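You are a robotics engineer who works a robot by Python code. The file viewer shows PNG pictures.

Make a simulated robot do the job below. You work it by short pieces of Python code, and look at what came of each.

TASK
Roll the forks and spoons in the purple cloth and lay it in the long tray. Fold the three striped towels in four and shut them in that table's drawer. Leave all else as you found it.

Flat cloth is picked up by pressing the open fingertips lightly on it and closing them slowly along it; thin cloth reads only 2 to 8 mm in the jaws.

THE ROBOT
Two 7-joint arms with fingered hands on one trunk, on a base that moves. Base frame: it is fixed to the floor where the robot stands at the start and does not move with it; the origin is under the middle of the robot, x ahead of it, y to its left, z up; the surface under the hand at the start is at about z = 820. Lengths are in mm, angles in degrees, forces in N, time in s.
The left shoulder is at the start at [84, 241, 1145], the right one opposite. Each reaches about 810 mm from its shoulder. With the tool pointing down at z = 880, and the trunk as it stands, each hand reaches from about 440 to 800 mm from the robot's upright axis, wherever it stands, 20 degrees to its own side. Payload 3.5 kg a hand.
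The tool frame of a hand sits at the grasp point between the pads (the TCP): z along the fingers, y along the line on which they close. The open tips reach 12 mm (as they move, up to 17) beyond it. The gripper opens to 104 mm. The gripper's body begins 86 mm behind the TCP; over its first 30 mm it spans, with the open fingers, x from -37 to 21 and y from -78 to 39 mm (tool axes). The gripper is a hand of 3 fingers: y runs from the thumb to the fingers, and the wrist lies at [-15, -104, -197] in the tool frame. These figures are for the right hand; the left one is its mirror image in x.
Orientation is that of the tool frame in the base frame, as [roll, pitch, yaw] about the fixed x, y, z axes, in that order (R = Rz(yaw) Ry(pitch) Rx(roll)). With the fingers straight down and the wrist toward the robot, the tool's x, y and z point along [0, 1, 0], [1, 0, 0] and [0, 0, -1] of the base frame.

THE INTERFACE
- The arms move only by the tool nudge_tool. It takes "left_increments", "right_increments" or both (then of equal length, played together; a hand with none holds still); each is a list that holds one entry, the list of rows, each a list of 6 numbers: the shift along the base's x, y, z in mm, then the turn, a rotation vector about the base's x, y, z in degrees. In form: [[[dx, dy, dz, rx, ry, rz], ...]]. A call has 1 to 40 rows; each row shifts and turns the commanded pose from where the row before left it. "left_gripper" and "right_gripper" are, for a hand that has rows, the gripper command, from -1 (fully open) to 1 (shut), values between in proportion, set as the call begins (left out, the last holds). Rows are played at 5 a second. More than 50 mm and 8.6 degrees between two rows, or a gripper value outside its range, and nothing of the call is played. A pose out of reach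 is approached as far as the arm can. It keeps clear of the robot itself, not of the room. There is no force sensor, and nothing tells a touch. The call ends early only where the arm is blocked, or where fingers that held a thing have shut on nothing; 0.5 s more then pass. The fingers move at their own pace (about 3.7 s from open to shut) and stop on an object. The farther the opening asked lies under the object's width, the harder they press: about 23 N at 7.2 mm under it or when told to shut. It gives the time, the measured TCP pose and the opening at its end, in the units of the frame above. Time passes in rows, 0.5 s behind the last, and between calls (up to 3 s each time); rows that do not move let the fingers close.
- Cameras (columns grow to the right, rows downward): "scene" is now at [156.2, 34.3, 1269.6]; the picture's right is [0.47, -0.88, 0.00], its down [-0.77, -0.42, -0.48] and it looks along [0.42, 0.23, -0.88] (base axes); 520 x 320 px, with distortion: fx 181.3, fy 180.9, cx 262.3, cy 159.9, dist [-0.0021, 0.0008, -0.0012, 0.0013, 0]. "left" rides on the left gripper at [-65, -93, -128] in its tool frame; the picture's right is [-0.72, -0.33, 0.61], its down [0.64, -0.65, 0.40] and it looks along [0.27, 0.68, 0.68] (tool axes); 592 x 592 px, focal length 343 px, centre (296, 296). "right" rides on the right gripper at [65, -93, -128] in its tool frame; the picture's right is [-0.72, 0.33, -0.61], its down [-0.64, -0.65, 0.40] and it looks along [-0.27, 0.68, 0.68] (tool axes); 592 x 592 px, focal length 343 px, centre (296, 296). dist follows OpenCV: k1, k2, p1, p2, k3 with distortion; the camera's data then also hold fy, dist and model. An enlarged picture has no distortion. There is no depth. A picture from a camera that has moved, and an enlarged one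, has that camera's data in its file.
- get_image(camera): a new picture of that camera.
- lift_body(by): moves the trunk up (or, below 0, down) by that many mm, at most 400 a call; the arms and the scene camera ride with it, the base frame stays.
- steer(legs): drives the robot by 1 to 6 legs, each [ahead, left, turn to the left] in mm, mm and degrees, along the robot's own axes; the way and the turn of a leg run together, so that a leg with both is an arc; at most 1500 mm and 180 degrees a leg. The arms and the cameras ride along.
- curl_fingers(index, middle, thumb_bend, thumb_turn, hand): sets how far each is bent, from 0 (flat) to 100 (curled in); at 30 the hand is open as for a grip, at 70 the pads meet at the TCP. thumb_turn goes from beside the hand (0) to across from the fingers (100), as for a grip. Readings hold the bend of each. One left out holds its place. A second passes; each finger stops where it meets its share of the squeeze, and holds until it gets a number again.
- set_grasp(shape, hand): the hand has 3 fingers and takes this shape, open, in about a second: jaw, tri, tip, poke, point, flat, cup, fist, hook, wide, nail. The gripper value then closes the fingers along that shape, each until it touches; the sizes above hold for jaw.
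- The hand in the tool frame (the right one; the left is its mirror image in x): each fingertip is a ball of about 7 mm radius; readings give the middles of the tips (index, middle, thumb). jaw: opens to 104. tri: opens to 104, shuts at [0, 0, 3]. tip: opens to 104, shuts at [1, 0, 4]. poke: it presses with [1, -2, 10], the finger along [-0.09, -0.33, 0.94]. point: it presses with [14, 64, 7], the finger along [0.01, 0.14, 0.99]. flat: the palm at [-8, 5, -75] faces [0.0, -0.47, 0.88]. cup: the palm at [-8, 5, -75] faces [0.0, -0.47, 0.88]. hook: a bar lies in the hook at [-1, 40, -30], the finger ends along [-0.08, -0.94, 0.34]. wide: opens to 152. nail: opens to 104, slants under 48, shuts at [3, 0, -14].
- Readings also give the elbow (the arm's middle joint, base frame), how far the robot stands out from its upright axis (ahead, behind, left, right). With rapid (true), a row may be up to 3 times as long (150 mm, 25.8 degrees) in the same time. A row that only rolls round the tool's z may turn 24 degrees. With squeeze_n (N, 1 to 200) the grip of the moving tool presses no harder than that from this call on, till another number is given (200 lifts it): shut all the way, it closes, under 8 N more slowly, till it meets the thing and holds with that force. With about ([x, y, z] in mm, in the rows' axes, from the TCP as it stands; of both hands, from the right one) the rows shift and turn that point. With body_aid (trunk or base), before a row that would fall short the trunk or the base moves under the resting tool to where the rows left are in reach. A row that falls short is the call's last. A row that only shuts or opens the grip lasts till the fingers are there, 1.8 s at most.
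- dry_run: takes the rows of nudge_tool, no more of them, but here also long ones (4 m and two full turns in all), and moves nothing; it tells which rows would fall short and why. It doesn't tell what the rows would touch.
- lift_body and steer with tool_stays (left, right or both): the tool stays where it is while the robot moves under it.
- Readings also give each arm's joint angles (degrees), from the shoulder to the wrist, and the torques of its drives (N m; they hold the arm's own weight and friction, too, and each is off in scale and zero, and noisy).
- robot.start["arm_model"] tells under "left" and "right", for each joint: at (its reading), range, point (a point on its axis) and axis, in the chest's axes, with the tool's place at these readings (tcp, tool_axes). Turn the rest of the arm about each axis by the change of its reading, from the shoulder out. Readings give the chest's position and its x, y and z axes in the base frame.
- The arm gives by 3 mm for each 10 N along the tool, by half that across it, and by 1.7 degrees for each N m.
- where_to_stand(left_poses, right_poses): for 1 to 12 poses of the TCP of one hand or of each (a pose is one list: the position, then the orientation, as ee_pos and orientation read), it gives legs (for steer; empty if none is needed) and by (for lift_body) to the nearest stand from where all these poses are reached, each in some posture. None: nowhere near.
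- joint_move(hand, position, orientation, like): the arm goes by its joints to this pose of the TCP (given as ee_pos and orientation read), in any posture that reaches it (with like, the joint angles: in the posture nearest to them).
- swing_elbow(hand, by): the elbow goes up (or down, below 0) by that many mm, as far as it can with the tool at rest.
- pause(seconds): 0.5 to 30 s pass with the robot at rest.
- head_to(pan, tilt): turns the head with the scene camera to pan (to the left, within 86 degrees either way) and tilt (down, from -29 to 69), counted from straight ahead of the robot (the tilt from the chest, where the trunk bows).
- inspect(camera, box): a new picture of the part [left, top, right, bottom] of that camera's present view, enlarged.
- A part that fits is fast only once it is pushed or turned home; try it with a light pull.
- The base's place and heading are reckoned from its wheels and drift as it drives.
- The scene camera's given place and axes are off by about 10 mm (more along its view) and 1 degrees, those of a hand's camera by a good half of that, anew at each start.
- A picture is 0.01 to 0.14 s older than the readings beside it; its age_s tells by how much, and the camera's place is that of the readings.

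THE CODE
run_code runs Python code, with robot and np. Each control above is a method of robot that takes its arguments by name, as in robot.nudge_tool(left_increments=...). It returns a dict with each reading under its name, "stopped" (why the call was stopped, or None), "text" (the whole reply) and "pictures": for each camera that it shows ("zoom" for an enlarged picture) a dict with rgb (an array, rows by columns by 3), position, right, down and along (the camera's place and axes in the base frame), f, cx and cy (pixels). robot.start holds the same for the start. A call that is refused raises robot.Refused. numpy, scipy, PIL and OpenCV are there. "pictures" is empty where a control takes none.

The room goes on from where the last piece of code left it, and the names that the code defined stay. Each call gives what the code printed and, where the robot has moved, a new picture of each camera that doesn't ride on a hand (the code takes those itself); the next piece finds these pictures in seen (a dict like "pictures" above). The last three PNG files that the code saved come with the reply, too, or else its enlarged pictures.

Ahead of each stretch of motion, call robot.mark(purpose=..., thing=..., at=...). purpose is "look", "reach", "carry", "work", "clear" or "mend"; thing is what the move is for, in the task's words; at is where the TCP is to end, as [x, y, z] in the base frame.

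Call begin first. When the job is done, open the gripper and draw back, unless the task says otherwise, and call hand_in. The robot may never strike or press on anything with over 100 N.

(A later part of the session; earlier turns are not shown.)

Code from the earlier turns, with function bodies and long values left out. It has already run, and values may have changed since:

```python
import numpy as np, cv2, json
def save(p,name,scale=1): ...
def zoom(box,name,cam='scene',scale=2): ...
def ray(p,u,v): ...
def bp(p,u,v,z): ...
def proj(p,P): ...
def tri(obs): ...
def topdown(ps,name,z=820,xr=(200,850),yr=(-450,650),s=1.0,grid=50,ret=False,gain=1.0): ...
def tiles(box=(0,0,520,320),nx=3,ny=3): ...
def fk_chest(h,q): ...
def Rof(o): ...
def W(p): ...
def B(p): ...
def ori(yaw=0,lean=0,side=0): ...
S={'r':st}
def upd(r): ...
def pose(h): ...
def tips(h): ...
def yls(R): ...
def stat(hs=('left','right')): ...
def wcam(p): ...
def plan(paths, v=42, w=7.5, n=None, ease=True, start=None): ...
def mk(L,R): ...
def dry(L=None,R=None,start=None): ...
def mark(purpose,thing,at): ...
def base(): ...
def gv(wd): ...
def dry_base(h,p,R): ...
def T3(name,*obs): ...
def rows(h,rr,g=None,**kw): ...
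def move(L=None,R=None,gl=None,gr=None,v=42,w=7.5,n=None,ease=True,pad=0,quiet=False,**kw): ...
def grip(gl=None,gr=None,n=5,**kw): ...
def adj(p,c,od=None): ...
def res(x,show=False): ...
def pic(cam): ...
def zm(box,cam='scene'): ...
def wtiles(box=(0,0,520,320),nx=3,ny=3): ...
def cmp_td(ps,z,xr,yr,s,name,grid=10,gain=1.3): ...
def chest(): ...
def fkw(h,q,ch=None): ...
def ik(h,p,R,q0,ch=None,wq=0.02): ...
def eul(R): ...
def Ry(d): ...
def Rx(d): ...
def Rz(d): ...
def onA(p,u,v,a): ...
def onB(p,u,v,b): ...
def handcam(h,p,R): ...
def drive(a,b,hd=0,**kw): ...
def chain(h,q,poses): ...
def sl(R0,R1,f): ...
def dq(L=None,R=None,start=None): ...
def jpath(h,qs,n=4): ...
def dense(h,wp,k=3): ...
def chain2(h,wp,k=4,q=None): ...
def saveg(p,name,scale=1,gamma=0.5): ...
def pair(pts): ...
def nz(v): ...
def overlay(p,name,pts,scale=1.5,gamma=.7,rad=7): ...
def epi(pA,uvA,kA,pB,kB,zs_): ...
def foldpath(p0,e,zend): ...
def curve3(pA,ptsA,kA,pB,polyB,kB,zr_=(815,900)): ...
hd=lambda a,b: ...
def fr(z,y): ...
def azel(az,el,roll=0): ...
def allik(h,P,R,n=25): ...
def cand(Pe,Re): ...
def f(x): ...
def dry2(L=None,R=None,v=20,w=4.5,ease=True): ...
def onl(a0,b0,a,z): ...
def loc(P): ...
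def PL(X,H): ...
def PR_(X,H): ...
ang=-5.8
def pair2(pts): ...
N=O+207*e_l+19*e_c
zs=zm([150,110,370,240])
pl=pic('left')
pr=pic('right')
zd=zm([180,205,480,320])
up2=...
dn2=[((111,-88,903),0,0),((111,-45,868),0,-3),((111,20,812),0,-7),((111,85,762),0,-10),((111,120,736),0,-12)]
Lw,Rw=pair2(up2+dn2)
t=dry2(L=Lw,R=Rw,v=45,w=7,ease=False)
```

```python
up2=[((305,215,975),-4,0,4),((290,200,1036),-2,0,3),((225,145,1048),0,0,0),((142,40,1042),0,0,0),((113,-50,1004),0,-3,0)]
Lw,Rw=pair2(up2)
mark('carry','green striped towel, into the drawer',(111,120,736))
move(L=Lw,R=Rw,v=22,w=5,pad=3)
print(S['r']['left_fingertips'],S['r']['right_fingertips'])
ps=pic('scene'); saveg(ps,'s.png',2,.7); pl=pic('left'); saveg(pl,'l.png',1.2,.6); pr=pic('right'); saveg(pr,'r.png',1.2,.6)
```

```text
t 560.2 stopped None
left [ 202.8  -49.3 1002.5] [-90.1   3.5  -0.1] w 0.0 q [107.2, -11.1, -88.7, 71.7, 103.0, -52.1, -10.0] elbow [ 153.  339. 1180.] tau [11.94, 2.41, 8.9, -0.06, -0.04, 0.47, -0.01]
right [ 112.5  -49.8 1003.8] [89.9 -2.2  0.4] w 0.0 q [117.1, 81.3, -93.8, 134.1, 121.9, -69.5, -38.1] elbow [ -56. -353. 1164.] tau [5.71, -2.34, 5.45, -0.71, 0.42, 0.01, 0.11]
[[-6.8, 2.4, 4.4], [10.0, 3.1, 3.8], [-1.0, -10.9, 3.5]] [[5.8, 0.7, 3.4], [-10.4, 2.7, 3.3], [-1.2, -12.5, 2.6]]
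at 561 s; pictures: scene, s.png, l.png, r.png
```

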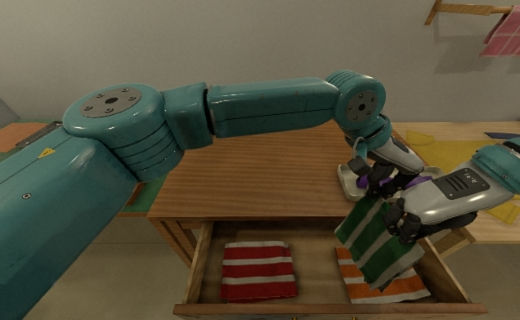

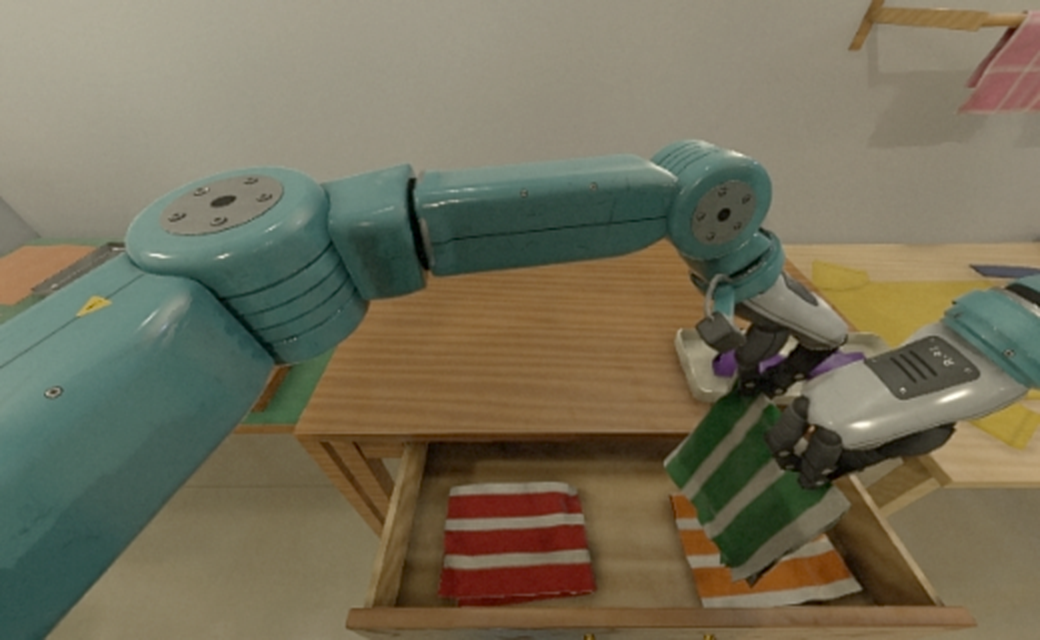

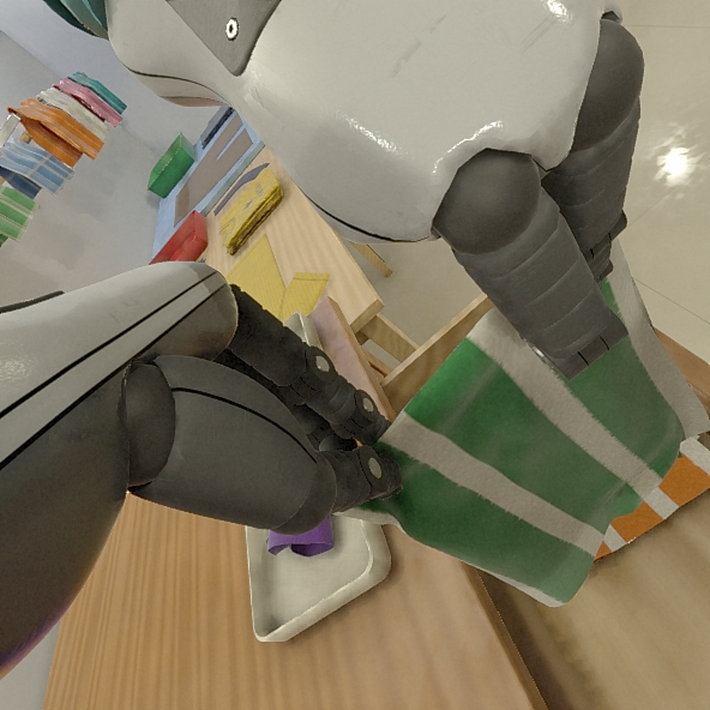

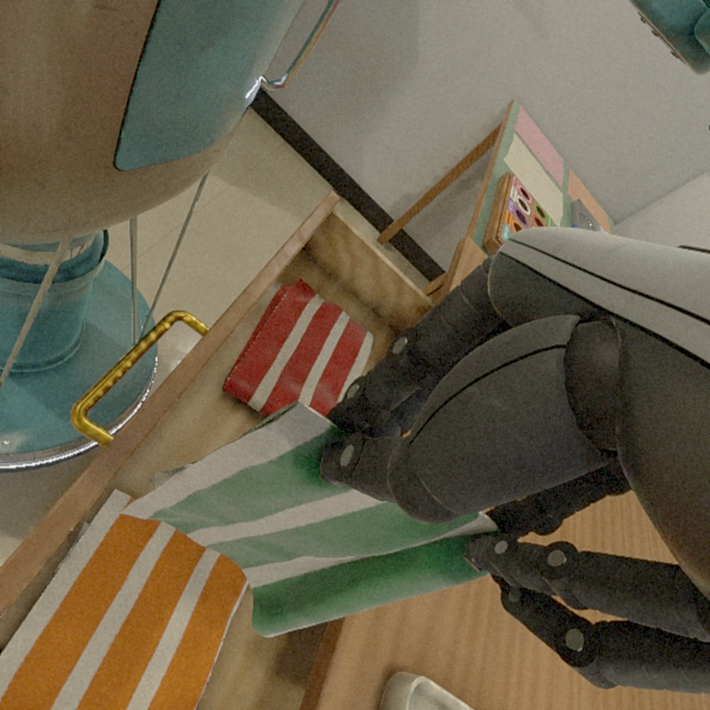

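```python
T3('far L',(ps,665,468,2),(pl,560,605,1.2)); T3('near R',(ps,751,587,2),(pr,122,512,1.2)); T3('near L',(ps,735,580,2),(pr,152,478,1.2))
print([np.round(bp(pr,263/1.2,636/1.2,z)) for z in (805,815,825)])
dn2=[((111,-78,950),0,-5),((111,-82,912),0,-5),((111,-66,888),0,-5),((111,-32,860),0,-5),((111,25,810),0,-7),((111,85,764),0,-10),((111,118,738),0,-12)]
Lw,Rw=pair2(dn2); print(dry2(L=Lw,R=Rw,v=18)[:200])
```

```text
far L [223.2 -15.8 779.3] [1.0, 1.0]
near R [ 77.8 -77.1 780.3] [0.3, 0.3]
near L [ 79.4 -52.4 799.3] [1.3, 1.3]
[array([ 207., -102.,  805.]), array([ 202., -103.,  815.]), array([ 197., -104.,  825.])]
every row is in reach
left fingertips at the last pose, as now bent (base frame): [[164.0, 154.0, 737.0], [181.0, 158.0, 737.0], [167.0, 168.0, 733.0]]
right fingertips at the last pose, as now bent (
at 563 s; pictures: scene
```

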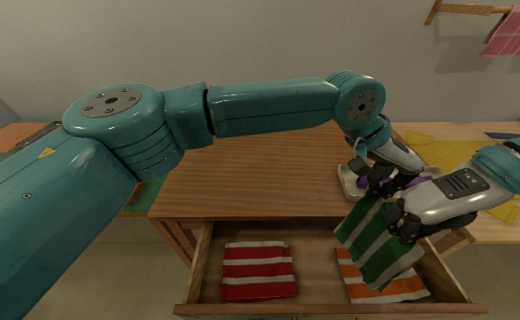

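```python
dn2=[((112,-76,962),0,-5),((112,-82,932),0,-5),((112,-66,917),0,-5),((112,-28,899),0,-5),((112,32,857),0,-6),((112,97,800),0,-8),((112,149,755),0,-10),((112,173,738),0,-12)]
Lw,Rw=pair2(dn2); t=dry2(L=Lw,R=Rw,v=18); print(t[:100])
if 'fall short' not in t:
    mark('carry','green striped towel, lay it in the drawer',dn2[-1][0])
    move(L=Lw,R=Rw,v=18,w=5,pad=1)
    print(S['r']['left_fingertips'],S['r']['right_fingertips'])
    ps=pic('scene'); zd=zm([200,200,440,320]); saveg(zd,'s.png',2,.7); pl=pic('left'); saveg(pl,'l.png',1.2,.6); pr=pic('right'); saveg(pr,'r.png',1.2,.6)
```

```text
every row is in reach
left fingertips at the last pose, as now bent (base frame): [[153.0, 208.0, 73
t 568.7 stopped None
left [201.8 173.3 736.7] [-89.8  12.7   0.2] w 0.0 q [71.0, 30.6, -96.3, 94.4, 96.2, -28.4, -44.8] elbow [  99.  553. 1005.] tau [11.6, 0.66, 8.85, 2.72, -0.02, 0.46, -0.01]
right [111.4 173.8 737.8] [ 90.3 -11.1   0.3] w 0.0 q [81.8, 24.1, -109.6, 114.4, 58.0, -48.0, 10.1] elbow [ 140. -155. 1043.] tau [9.71, 0.25, 5.38, 3.13, 0.35, 0.34, 0.02]
[[-6.8, 2.4, 4.4], [10.0, 3.1, 3.8], [-1.0, -10.9, 3.5]] [[5.8, 0.7, 3.4], [-10.4, 2.7, 3.3], [-1.2, -12.5, 2.6]]
at 569 s; pictures: scene, s.png, l.png, r.png
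```

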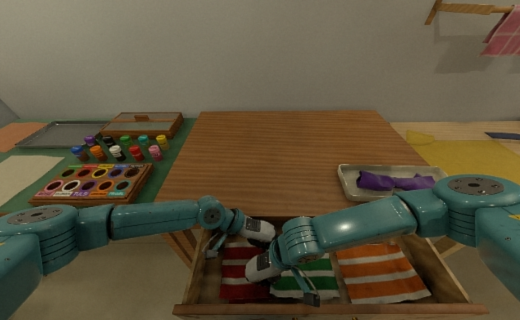

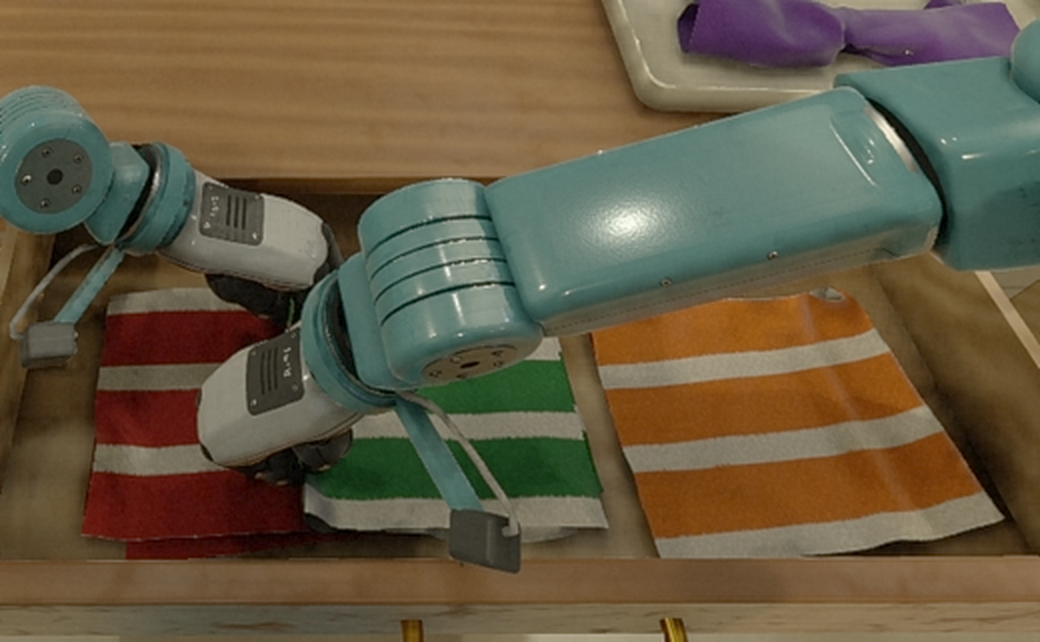

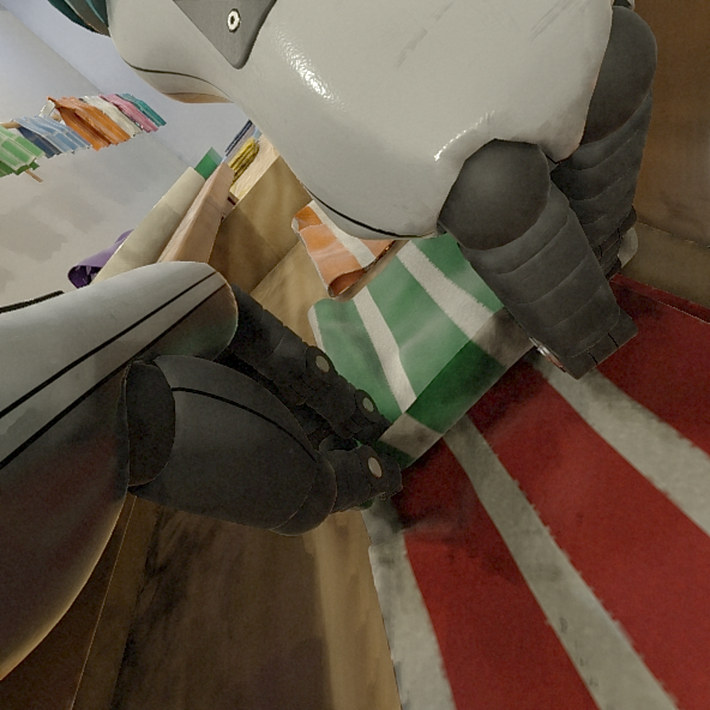

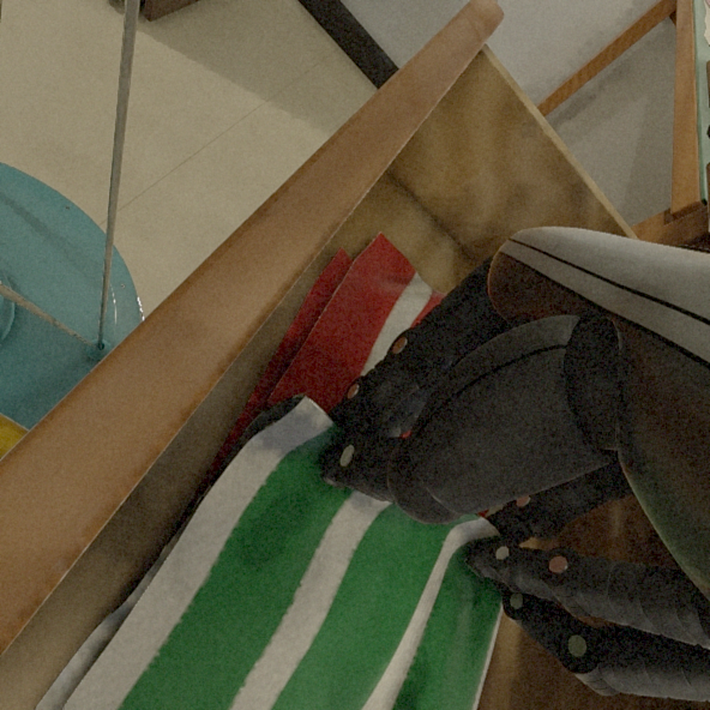

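```python
Lw,Rw=pair2([((112,180,729),0,-12)])
move(L=Lw,R=Rw,v=8,quiet=True)
mark('clear','green striped towel',(60,40,900))
grip(gl=gv(20),gr=gv(20),n=4)
Lw,Rw=pair2([((112,186,765),0,-12),((108,186,835),0,-8)])
Lw+=[((200,300,930),ori(-62,14,0)),((215,400,985),ori(-35,20,0))]
Rw+=[((85,90,885),ori(62,6,0)),((50,-30,890),ori(30,24,0))]
t=dry2(L=Lw,R=Rw,v=28,w=7); print(t[:300])
if 'fall short' not in t:
    move(L=Lw,R=Rw,v=28,w=7)
    ps=pic('scene'); zd=zm([190,210,450,320]); saveg(zd,'s.png',2,.7); pl=pic('left'); saveg(pl,'l.png',1.2,.6); pr=pic('right'); saveg(pr,'r.png',1.4,.6)
```

```text
right hand would fall short: row 9, 10, 11, 12, 13, 14, 15, 16 (row 9: joint 4 at its end (1 is at the shoulder); short by 26.0 mm and 6.0 degrees; the last pose is in reach with the trunk moved by 100.0 mm; with body_aid the robot looks for a place from which the rows are in reach)
left fingertips
at 571 s; pictures: scene
```

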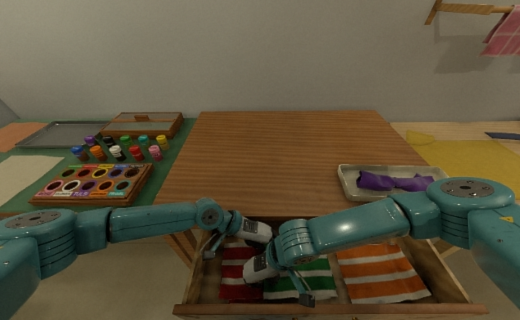

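```python
Lw,Rw=pair2([((112,186,765),0,-12),((108,186,825),0,-6)])
Lw+=[((200,300,930),ori(-62,14,0)),((215,400,985),ori(-35,20,0))]
Rw+=[((104,120,848),ori(72,26,0)),((70,10,846),ori(38,48,0))]
push=[((18,-68,828),ori(8,58,0)),((2,-75,778),ori(3,60,0)),((14,-75,742),ori(0,60,0)),((255,-75,742),ori(0,60,0))]
t=dry2(L=Lw,R=Rw,v=28,w=7); print(t[:200])
t=dry2(R=Rw+push,v=40,w=8,ease=False); print(t[:300])
chain2('right',Rw+push)
```

```text
every row is in reach
left fingertips at the last pose, as now bent (base frame): [[135.0, 425.0, 987.0], [141.0, 441.0, 987.0], [106.0, 443.0, 976.0]]
right fingertips at the last pose, as now bent (
every row is in reach
right fingertips at the last pose, as now bent (base frame): [[276.0, -8.0, 754.0], [279.0, -25.0, 754.0], [259.0, -18.0, 725.0]]
[112. 186. 765.] [ 90. -11.  -0.] q [  85.   22. -107.  116.   60.  -51.   12.] err 0.0 el [ 147. -146. 1055.] wr [127. 123. 979.]
[108. 186. 825.] [90. -5.  0.] q [  89.   28. -103.  125.   65.  -50.   13.] err 0.0 el [ 144. -174. 1082.] wr [ 123.  101. 1031.]
[104. 120. 848.] [72. 26.  0.] q [ 61.  65. -91. 140.  29. -19.  24.] err 0.0 el [  -8. -319. 1044.] wr [ 63. -56. 979.]
[ 70.  10. 846.] [38. 48. -0.] q [-52.  39.   2. 139. -14.  15.  32.] err 0.0 el [-319. -255. 1009.] wr [ -91. -135.  900.]
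[ 18. -68. 828.] [ 8. 58. -0.] q [-63.   4.   9. 127.  -8.  42.  16.] err 0.0 el [-409.  -88. 1028.] wr [-200. -114.  844.]
[  2. -75. 778.] [ 3. 60. -0.] q [-57.  -1.   9. 113.  -7.  52.  13.] err 0.0 el [-397.  -62.  999.] wr [-220. -102.  786.]
[ 14. -75. 742.] [ 0. 60. -0.] q [-50.  -3.   8. 104.  -7.  54.  10.] err 0.0 el [-378.  -50.  969.] wr [-209.  -90.  750.]
[255. -75. 742.] [ 0. 60.  0.] q [-14.   0.   5.  98.  -9.  24.  12.] err 0.0 el [-226.  -67.  856.] wr [ 32. -90. 750.]
at 571 s; pictures: scene
```

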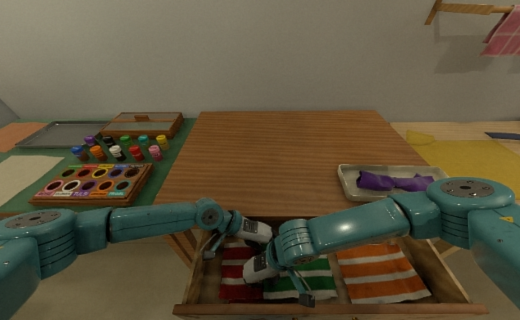

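```python
move(L=Lw,R=Rw,v=26,w=7)
ps=pic('scene'); zd=zm([190,210,450,320]); saveg(zd,'s.png',2,.7); pl=pic('left'); saveg(pl,'l.png',1.2,.6); pr=pic('right'); saveg(pr,'r.png',1.4,.6)
```

```text
t 575.7 stopped None
left [215.1 400.5 983.4] [-35.2  20.    0.2] w 21.2 q [91.8, 86.5, -83.7, 142.7, 59.1, -37.3, 34.8] elbow [ -94.  721. 1139.] tau [5.27, 0.8, 7.38, 0.93, -0.36, 0.44, 0.03]
right [ 69.4   9.7 845.4] [38.4 47.9 -0.1] w 21.8 q [-50.8, 28.0, 6.9, 139.2, -50.1, 21.7, 66.5] elbow [-347. -207.  990.] tau [-4.68, 3.08, 1.91, 5.71, 0.26, 0.12, 0.12]
at 576 s; pictures: scene, s.png, l.png, r.png
```

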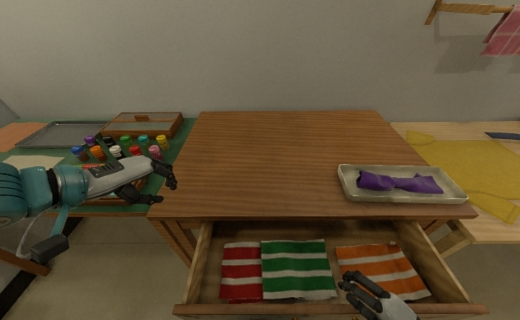

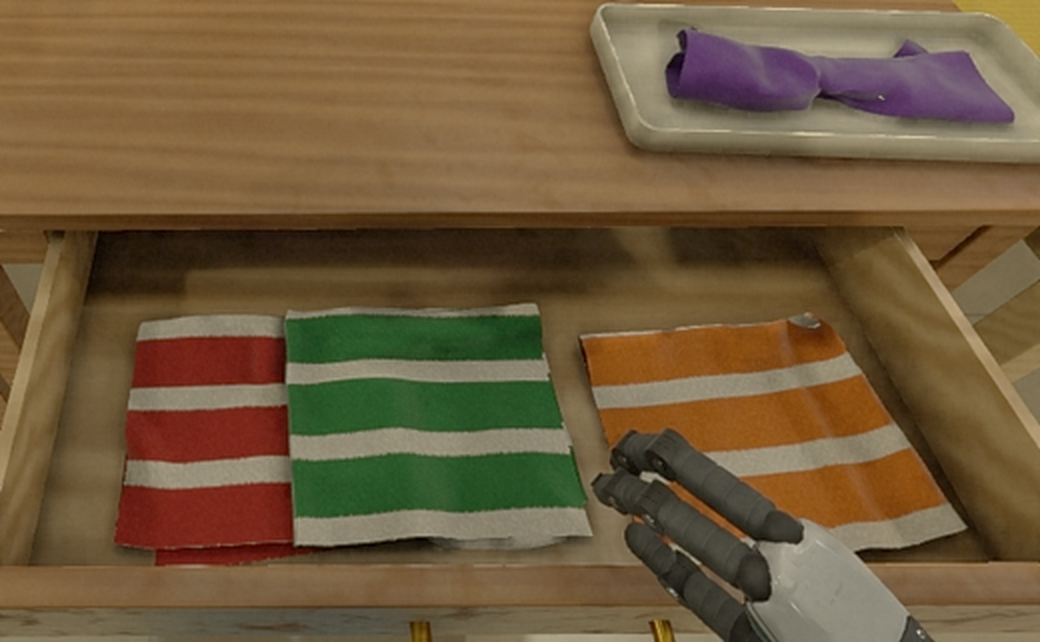

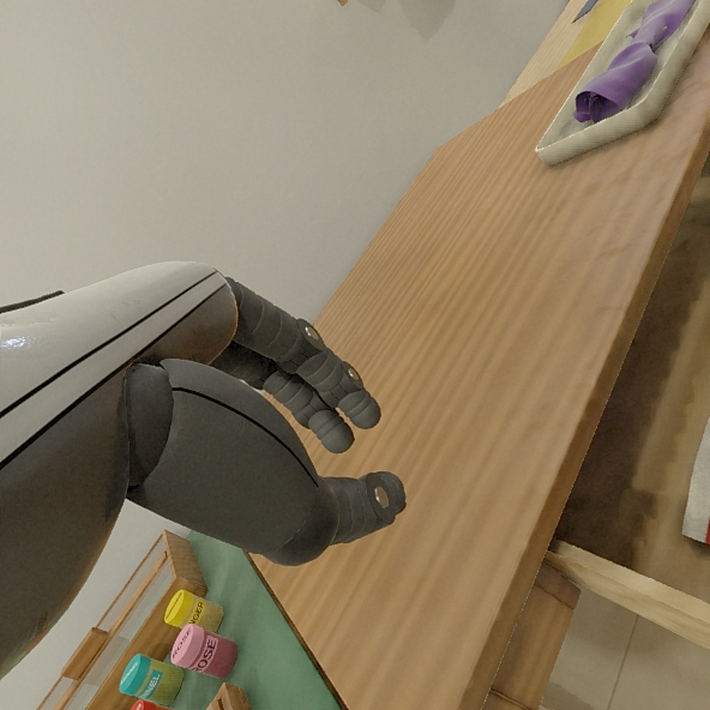

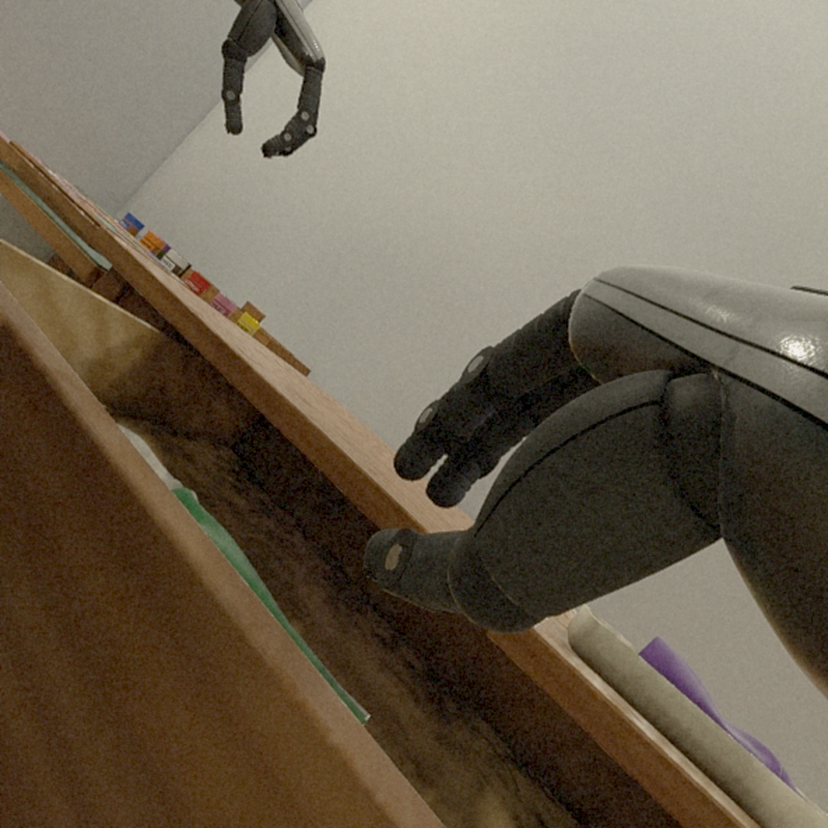

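```python
print('panel top outer',np.round(bp(zd,500/2,606/2,787)),'inner',np.round(bp(zd,500/2,565/2,787)),'handle posts',np.round(onA(zd,420/2,626/2,36)),np.round(onA(zd,660/2,624/2,36)))
Rw=[((14,-62,835),ori(10,57,0)),((-2,-78,785),ori(3,60,0)),((8,-80,744),ori(0,60,0))]
P2=[((247,-80,742),ori(0,60,0))]
t=dry2(R=Rw+P2,v=22,w=7); print(t[:200])
if 'fall short' not in t:
    mark('reach','drawer front',Rw[-1][0])
    move(R=Rw,gr=1,v=22,w=7,squeeze_n=10)
    pr=pic('right'); saveg(pr,'r.png',1.2,.6); print(np.round(tips('right'),1))
```

```text
panel top outer [ 39.  75. 787.] inner [ 57.  71. 787.] handle posts [ 36. 113. 736.] [ 36. -21. 755.]
every row is in reach
right fingertips at the last pose, as now bent (base frame): [[269.0, -14.0, 755.0], [272.0, -31.0, 755.0], [252.0, -24.0, 726.0]]
t 578.3 stopped None
right [  7.4 -79.2 743.9] [ 0.1 60.   0.2] w 0.0 q [-50.9, -3.7, 9.6, 104.3, -7.8, 54.9, 12.1] elbow [-380.  -49.  973.] tau [-8.65, -0.02, 1.27, 4.29, 0.05, 0.66, 0.1]
[[ 12.8 -73.1 744.3]
 [ 11.5 -89.8 743.6]
 [  6.4 -79.8 737.8]]
at 578 s; pictures: scene, r.png
```

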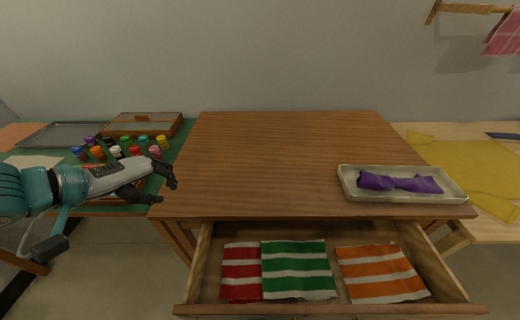

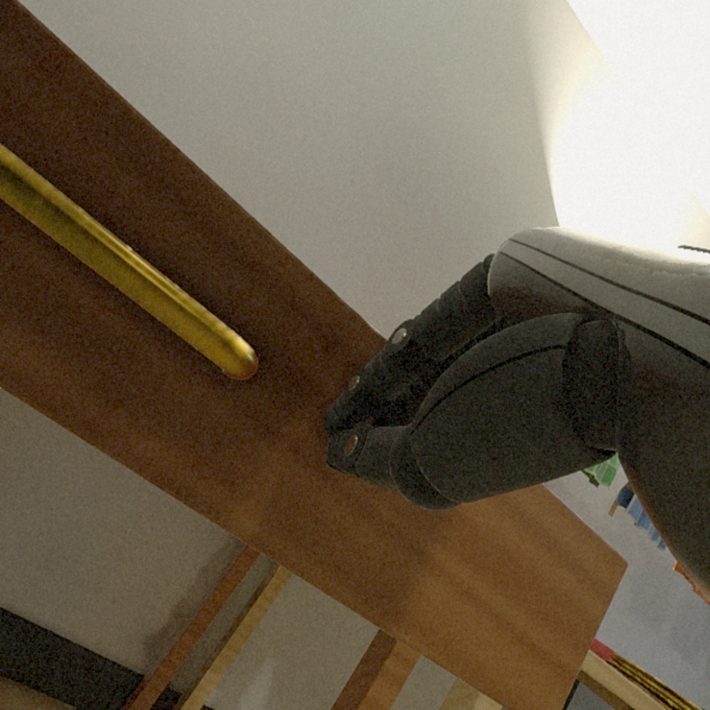

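```python
mark('work','drawer, push it shut',(254,-80,742))
move(R=[((30,-80,743),ori(0,60,0)),((248,-80,742),ori(0,60,0))],v=16)
print(np.round(tips('right'),1),S['r']['right_fingertips'])
pr=pic('right'); saveg(pr,'r.png',1.4,.6); zd=zm([140,190,490,300]); saveg(zd,'s.png',2,.6); pl=pic('left'); saveg(pl,'l.png',1.4,.6)
```

```text
t 582.1 stopped None
right [245.8 -79.7 742.5] [ 0.2 60.   0.2] w 0.0 q [-15.4, 10.6, -2.9, 98.4, 20.3, 25.4, -11.1] elbow [-232. -115.  863.] tau [2.07, 2.43, 2.85, 6.18, 0.08, 0.83, 0.06]
[[249.4 -73.7 742.2]
 [249.2 -90.8 742.2]
 [243.  -80.5 735.5]] [[6.0, 1.5, 3.3], [-11.1, 1.4, 3.0], [-0.7, -7.5, 1.1]]
at 582 s; pictures: scene, r.png, s.png, l.png
```

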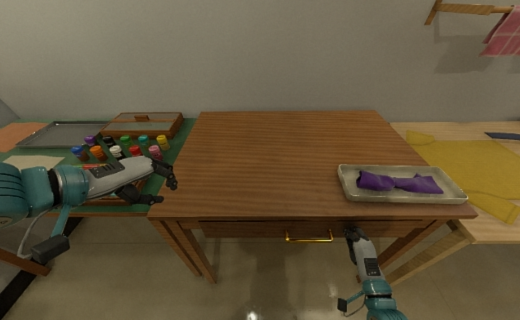

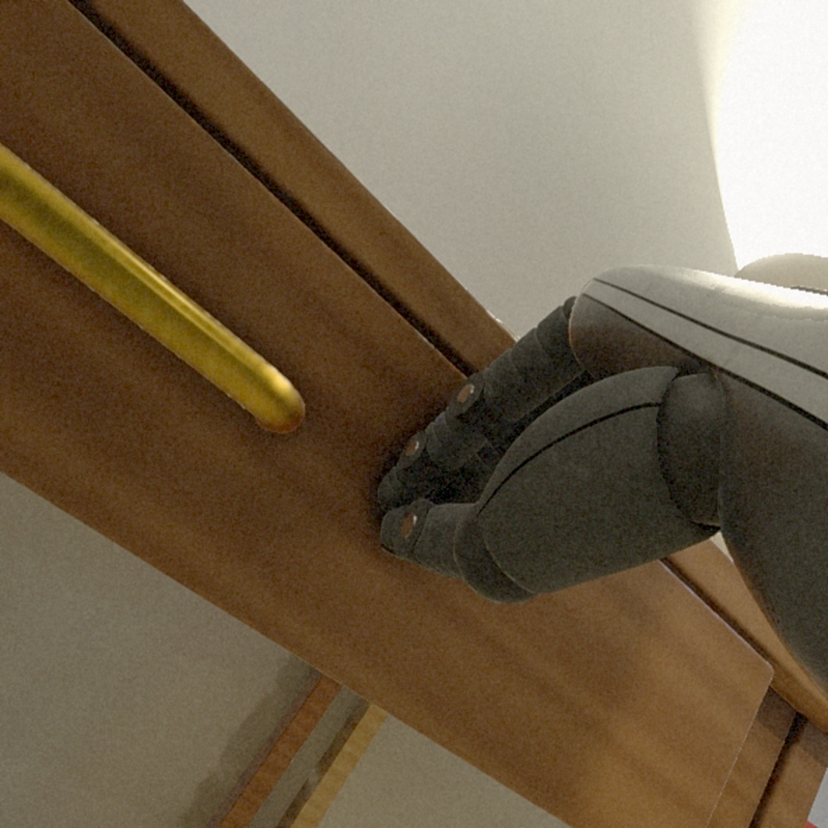

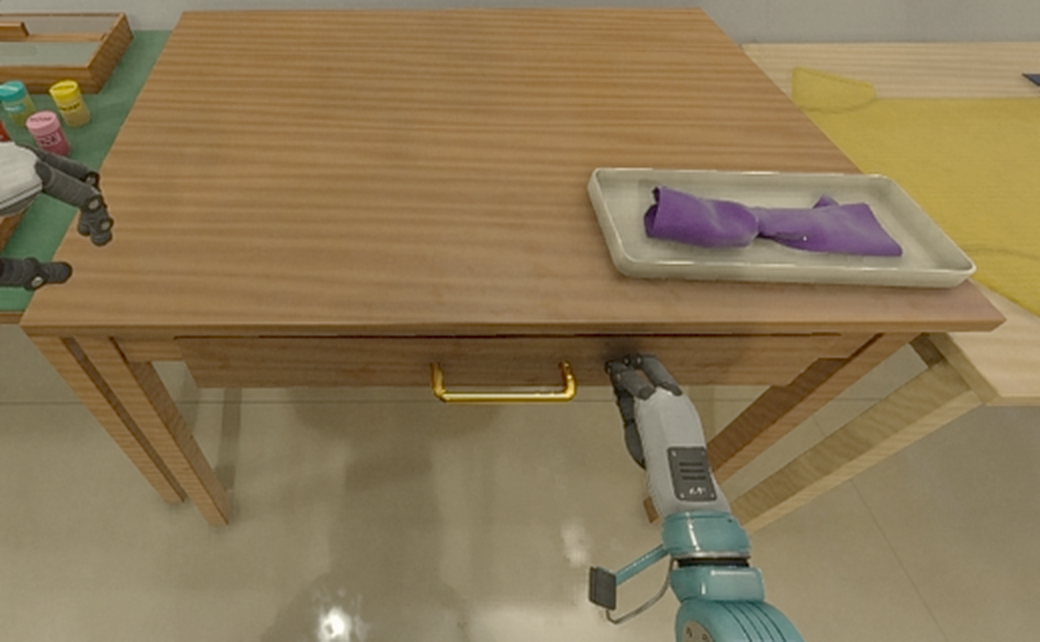

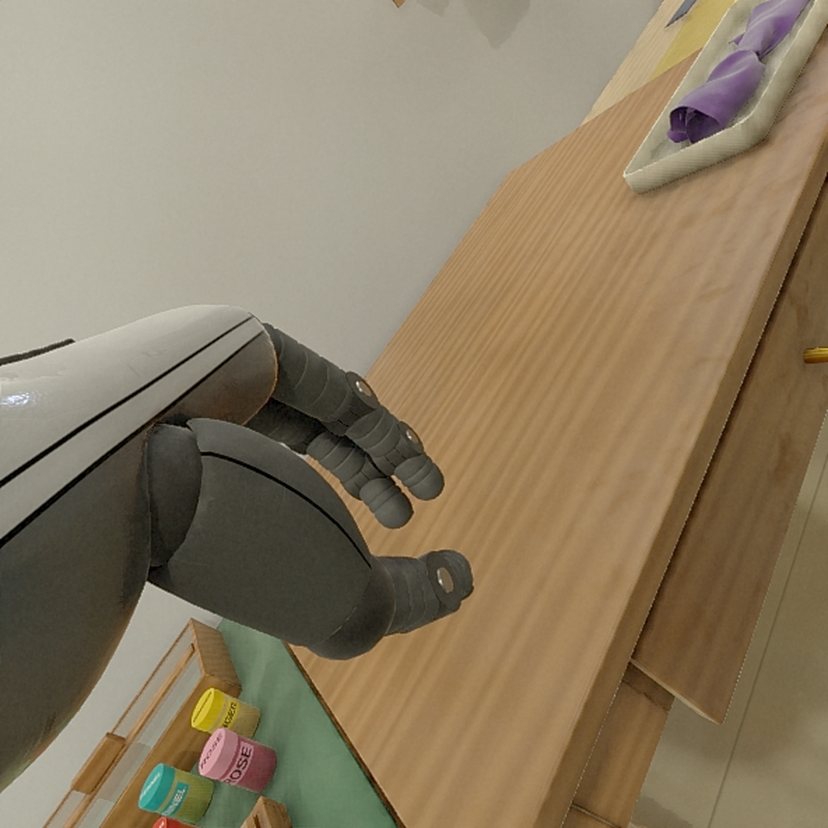

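```python
for a in (258,262,265):
    move(R=[((a,-80,742),ori(0,60,0))],v=5,quiet=True)
    p=pose('right')[0]; print(a,np.round(p,1),'give',round(a-p[0],1),np.round(tips('right')[:,0],1),S['r']['right_joint torques'])
    if a-p[0]>4.6: break
zd=zm([140,190,490,300]); saveg(zd,'s.png',2,.6); pl=pic('left'); saveg(pl,'l.png',1.4,.6); pr=pic('right'); saveg(pr,'r.png',1.4,.6)
```

```text
258 [255.8 -80.1 742.2] give 2.2 [259.4 259.2 253. ] [2.05, 1.77, 2.15, 6.18, -0.05, 0.64, -0.03]
262 [258.  -79.8 743.3] give 4.0 [260.2 261.4 255.7] [2.92, 1.87, 2.24, 6.04, 0.01, 0.47, -0.02]
265 [258.8 -80.3 743.9] give 6.2 [260.1 260.6 256.5] [4.04, 1.86, 1.79, 5.78, 0.0, -0.03, 0.0]
at 585 s; pictures: scene, s.png, l.png, r.png
```

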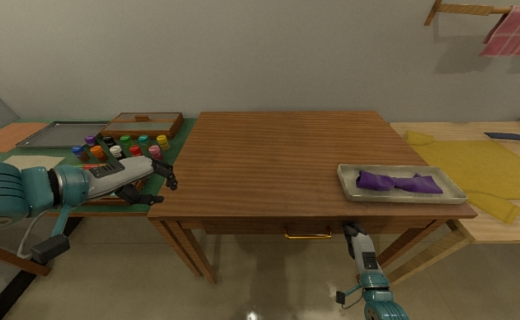

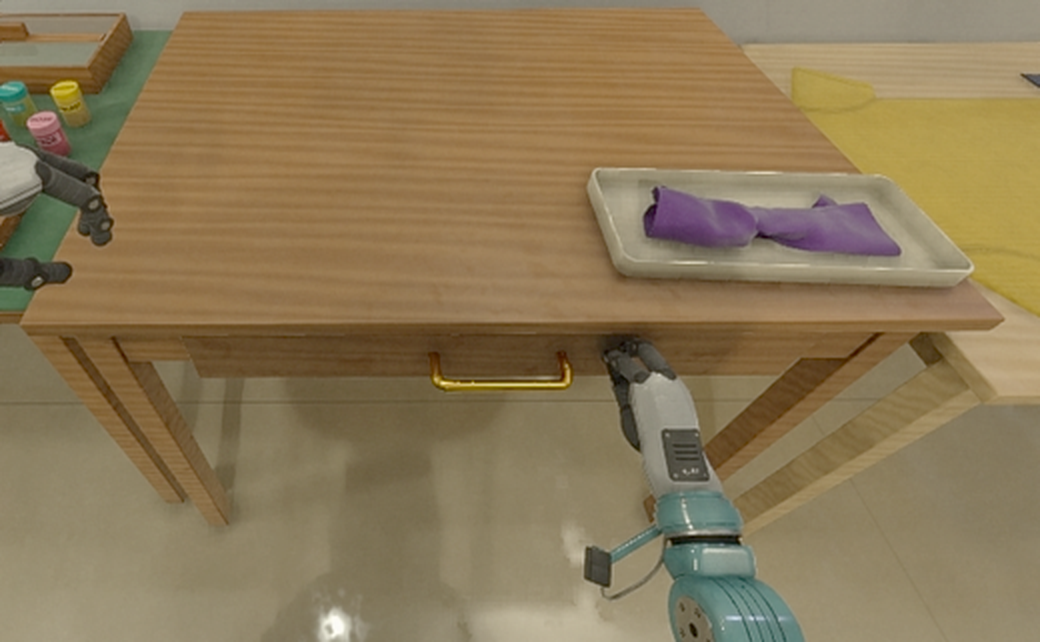

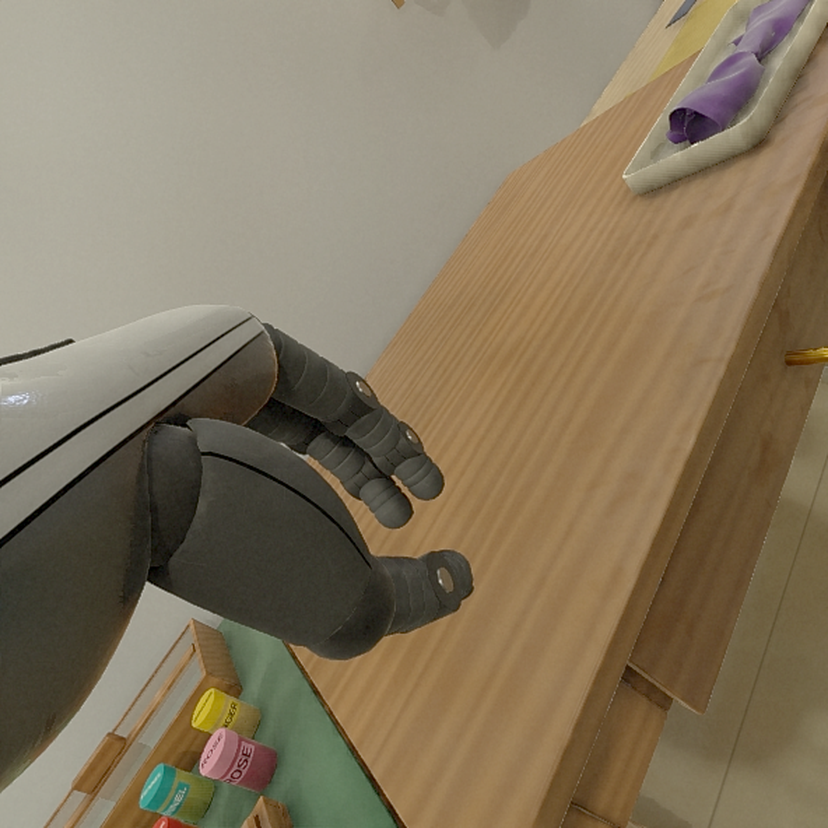

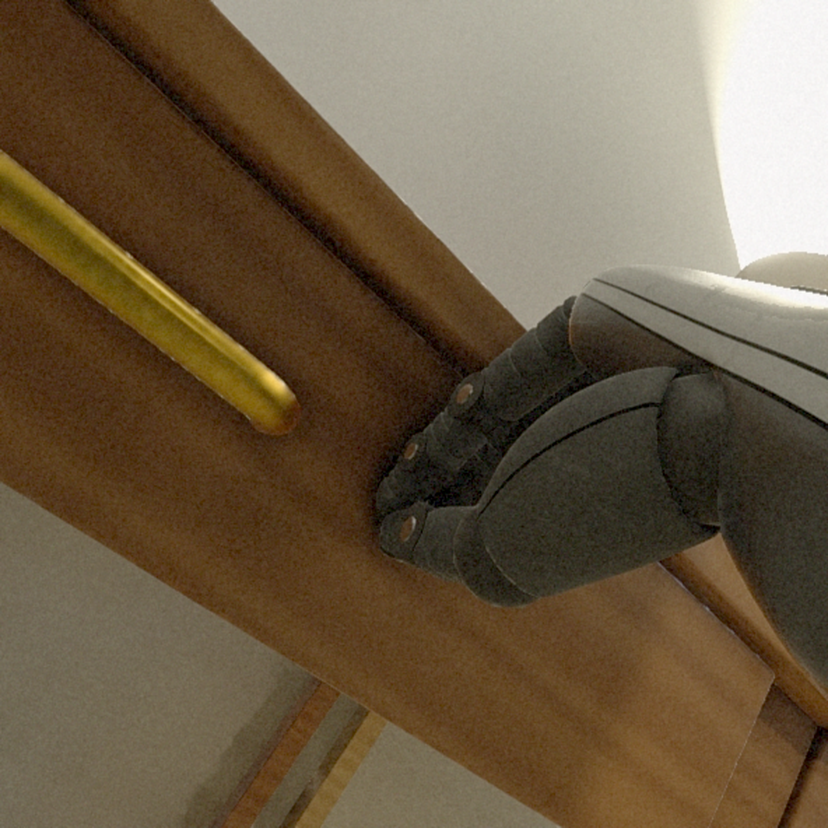

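```python
pL,RL_=pose('left')
Rw=[((190,-85,748),ori(0,60,0)),((135,-120,800),ori(0,55,0))]
Lw=[(pL+[-8,3,3],RL_),(pL+[-15,6,6],RL_)]
t=dry2(L=Lw,R=Rw,v=14,w=4,ease=False); print(t[:120])
if 'fall short' not in t:
    mark('clear','drawer',Rw[-1][0])
    move(L=Lw,R=Rw,gl=-1,gr=-1,v=14,w=4,ease=False,pad=6)
ps=pic('scene'); saveg(ps,'s.png',2,.75); z1=zm([325,150,480,220]); saveg(z1,'z1.png',2,.7); zd=zm([140,190,490,300]); saveg(zd,'z2.png',2,.6)
```

```text
left hand would fall short: row 8 (row 8: joint 4 at its end (1 is at the shoulder); short by 3.0 mm and 0.0 degrees; th
at 585 s; pictures: scene, s.png, z1.png, z2.png
```

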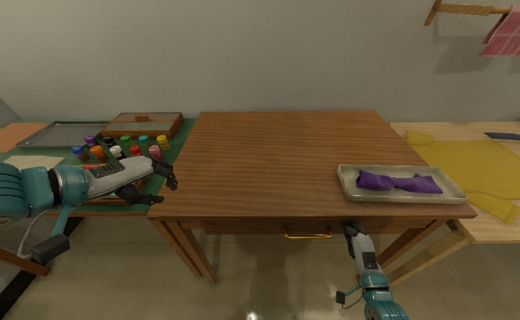

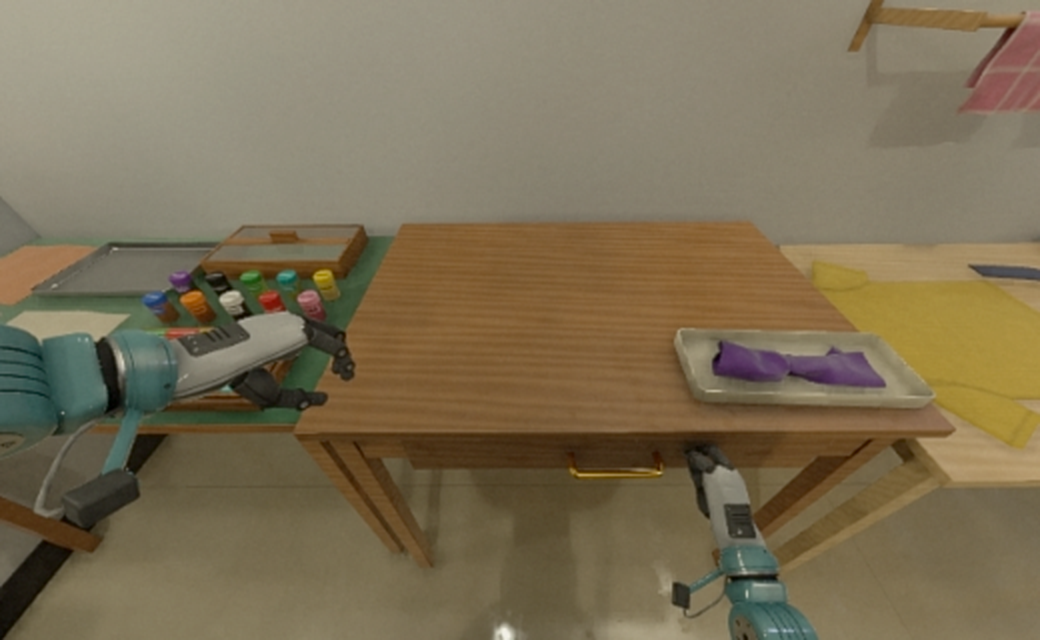

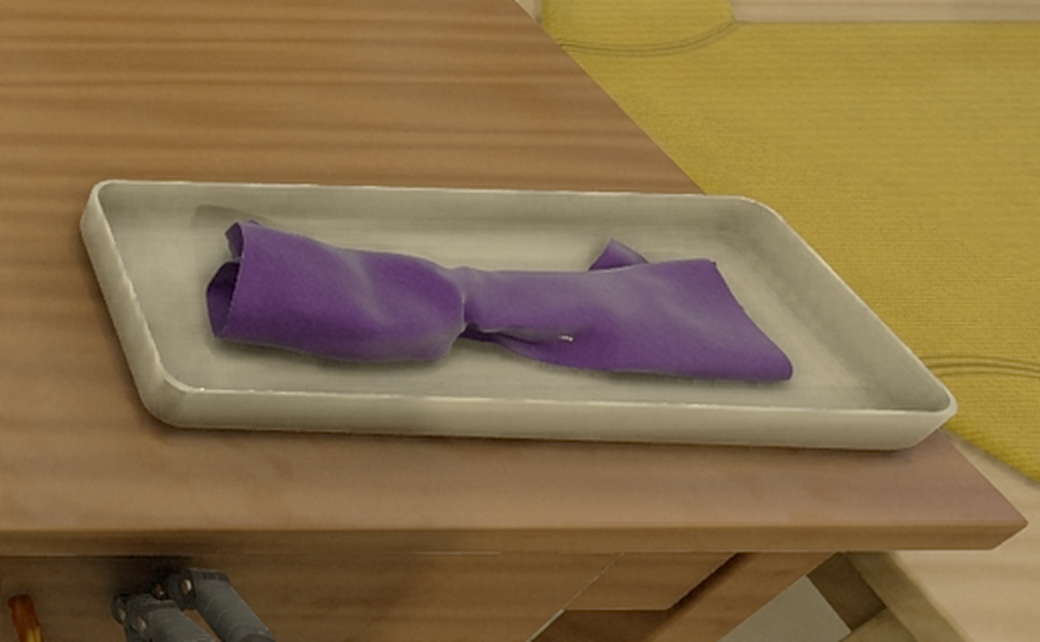

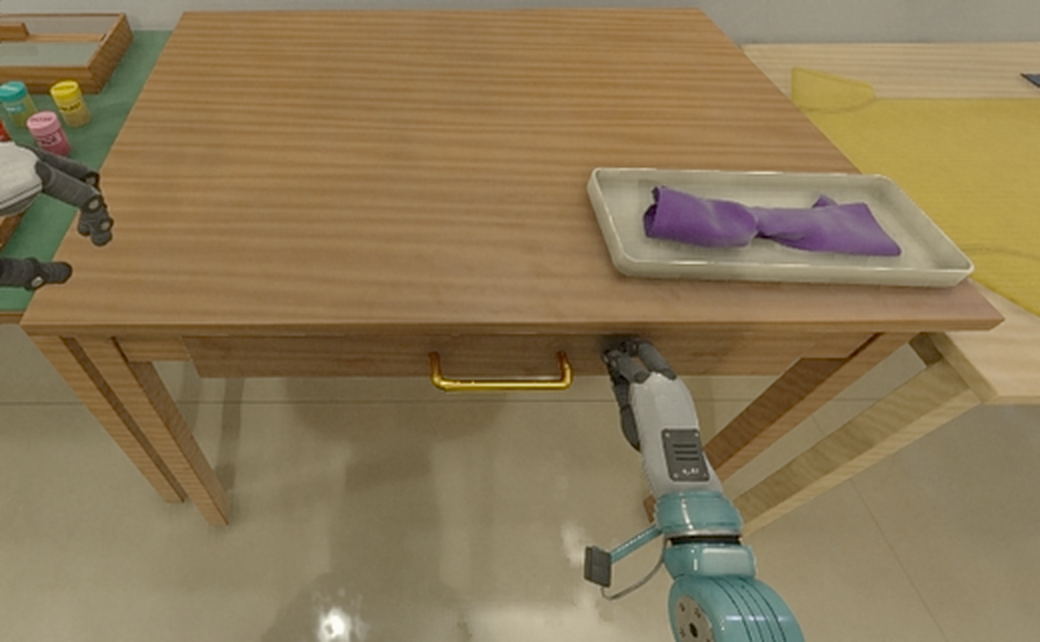

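```python
Lw=[(pL,RL_),(pL,RL_)]
t=dry2(L=Lw,R=Rw,v=14,w=4,ease=False); print(t[:120])
if 'fall short' not in t:
    mark('clear','drawer',Rw[-1][0])
    move(L=Lw,R=Rw,gl=-1,gr=-1,v=14,w=4,ease=False,pad=6)
ps=pic('scene'); saveg(ps,'s.png',2,.75); z1=zm([325,150,480,220]); saveg(z1,'z1.png',2,.7); zd=zm([140,190,490,300]); saveg(zd,'z2.png',2,.6)
```

```text
every row is in reach
left fingertips at the last pose, as now bent (base frame): [[135.0, 426.0, 986.0], [141.0, 442.0,
t 588.3 stopped None
left [214.4 401.2 982. ] [-35.3  20.    0.2] w 96.3 q [91.5, 86.7, -83.9, 142.7, 58.8, -36.9, 34.7] elbow [ -95.  721. 1139.] tau [5.32, 1.33, 7.65, 0.98, -0.28, 0.49, 0.07]
right [ 133.7 -119.3  799.9] [ 0.3 54.9  0.2] w 100.3 q [-42.1, 14.7, 6.9, 123.2, 23.6, 20.9, -7.8] elbow [-342. -143.  944.] tau [-4.49, 2.03, 2.21, 5.77, -0.04, 0.78, 0.04]
at 589 s; pictures: scene, s.png, z1.png, z2.png
```

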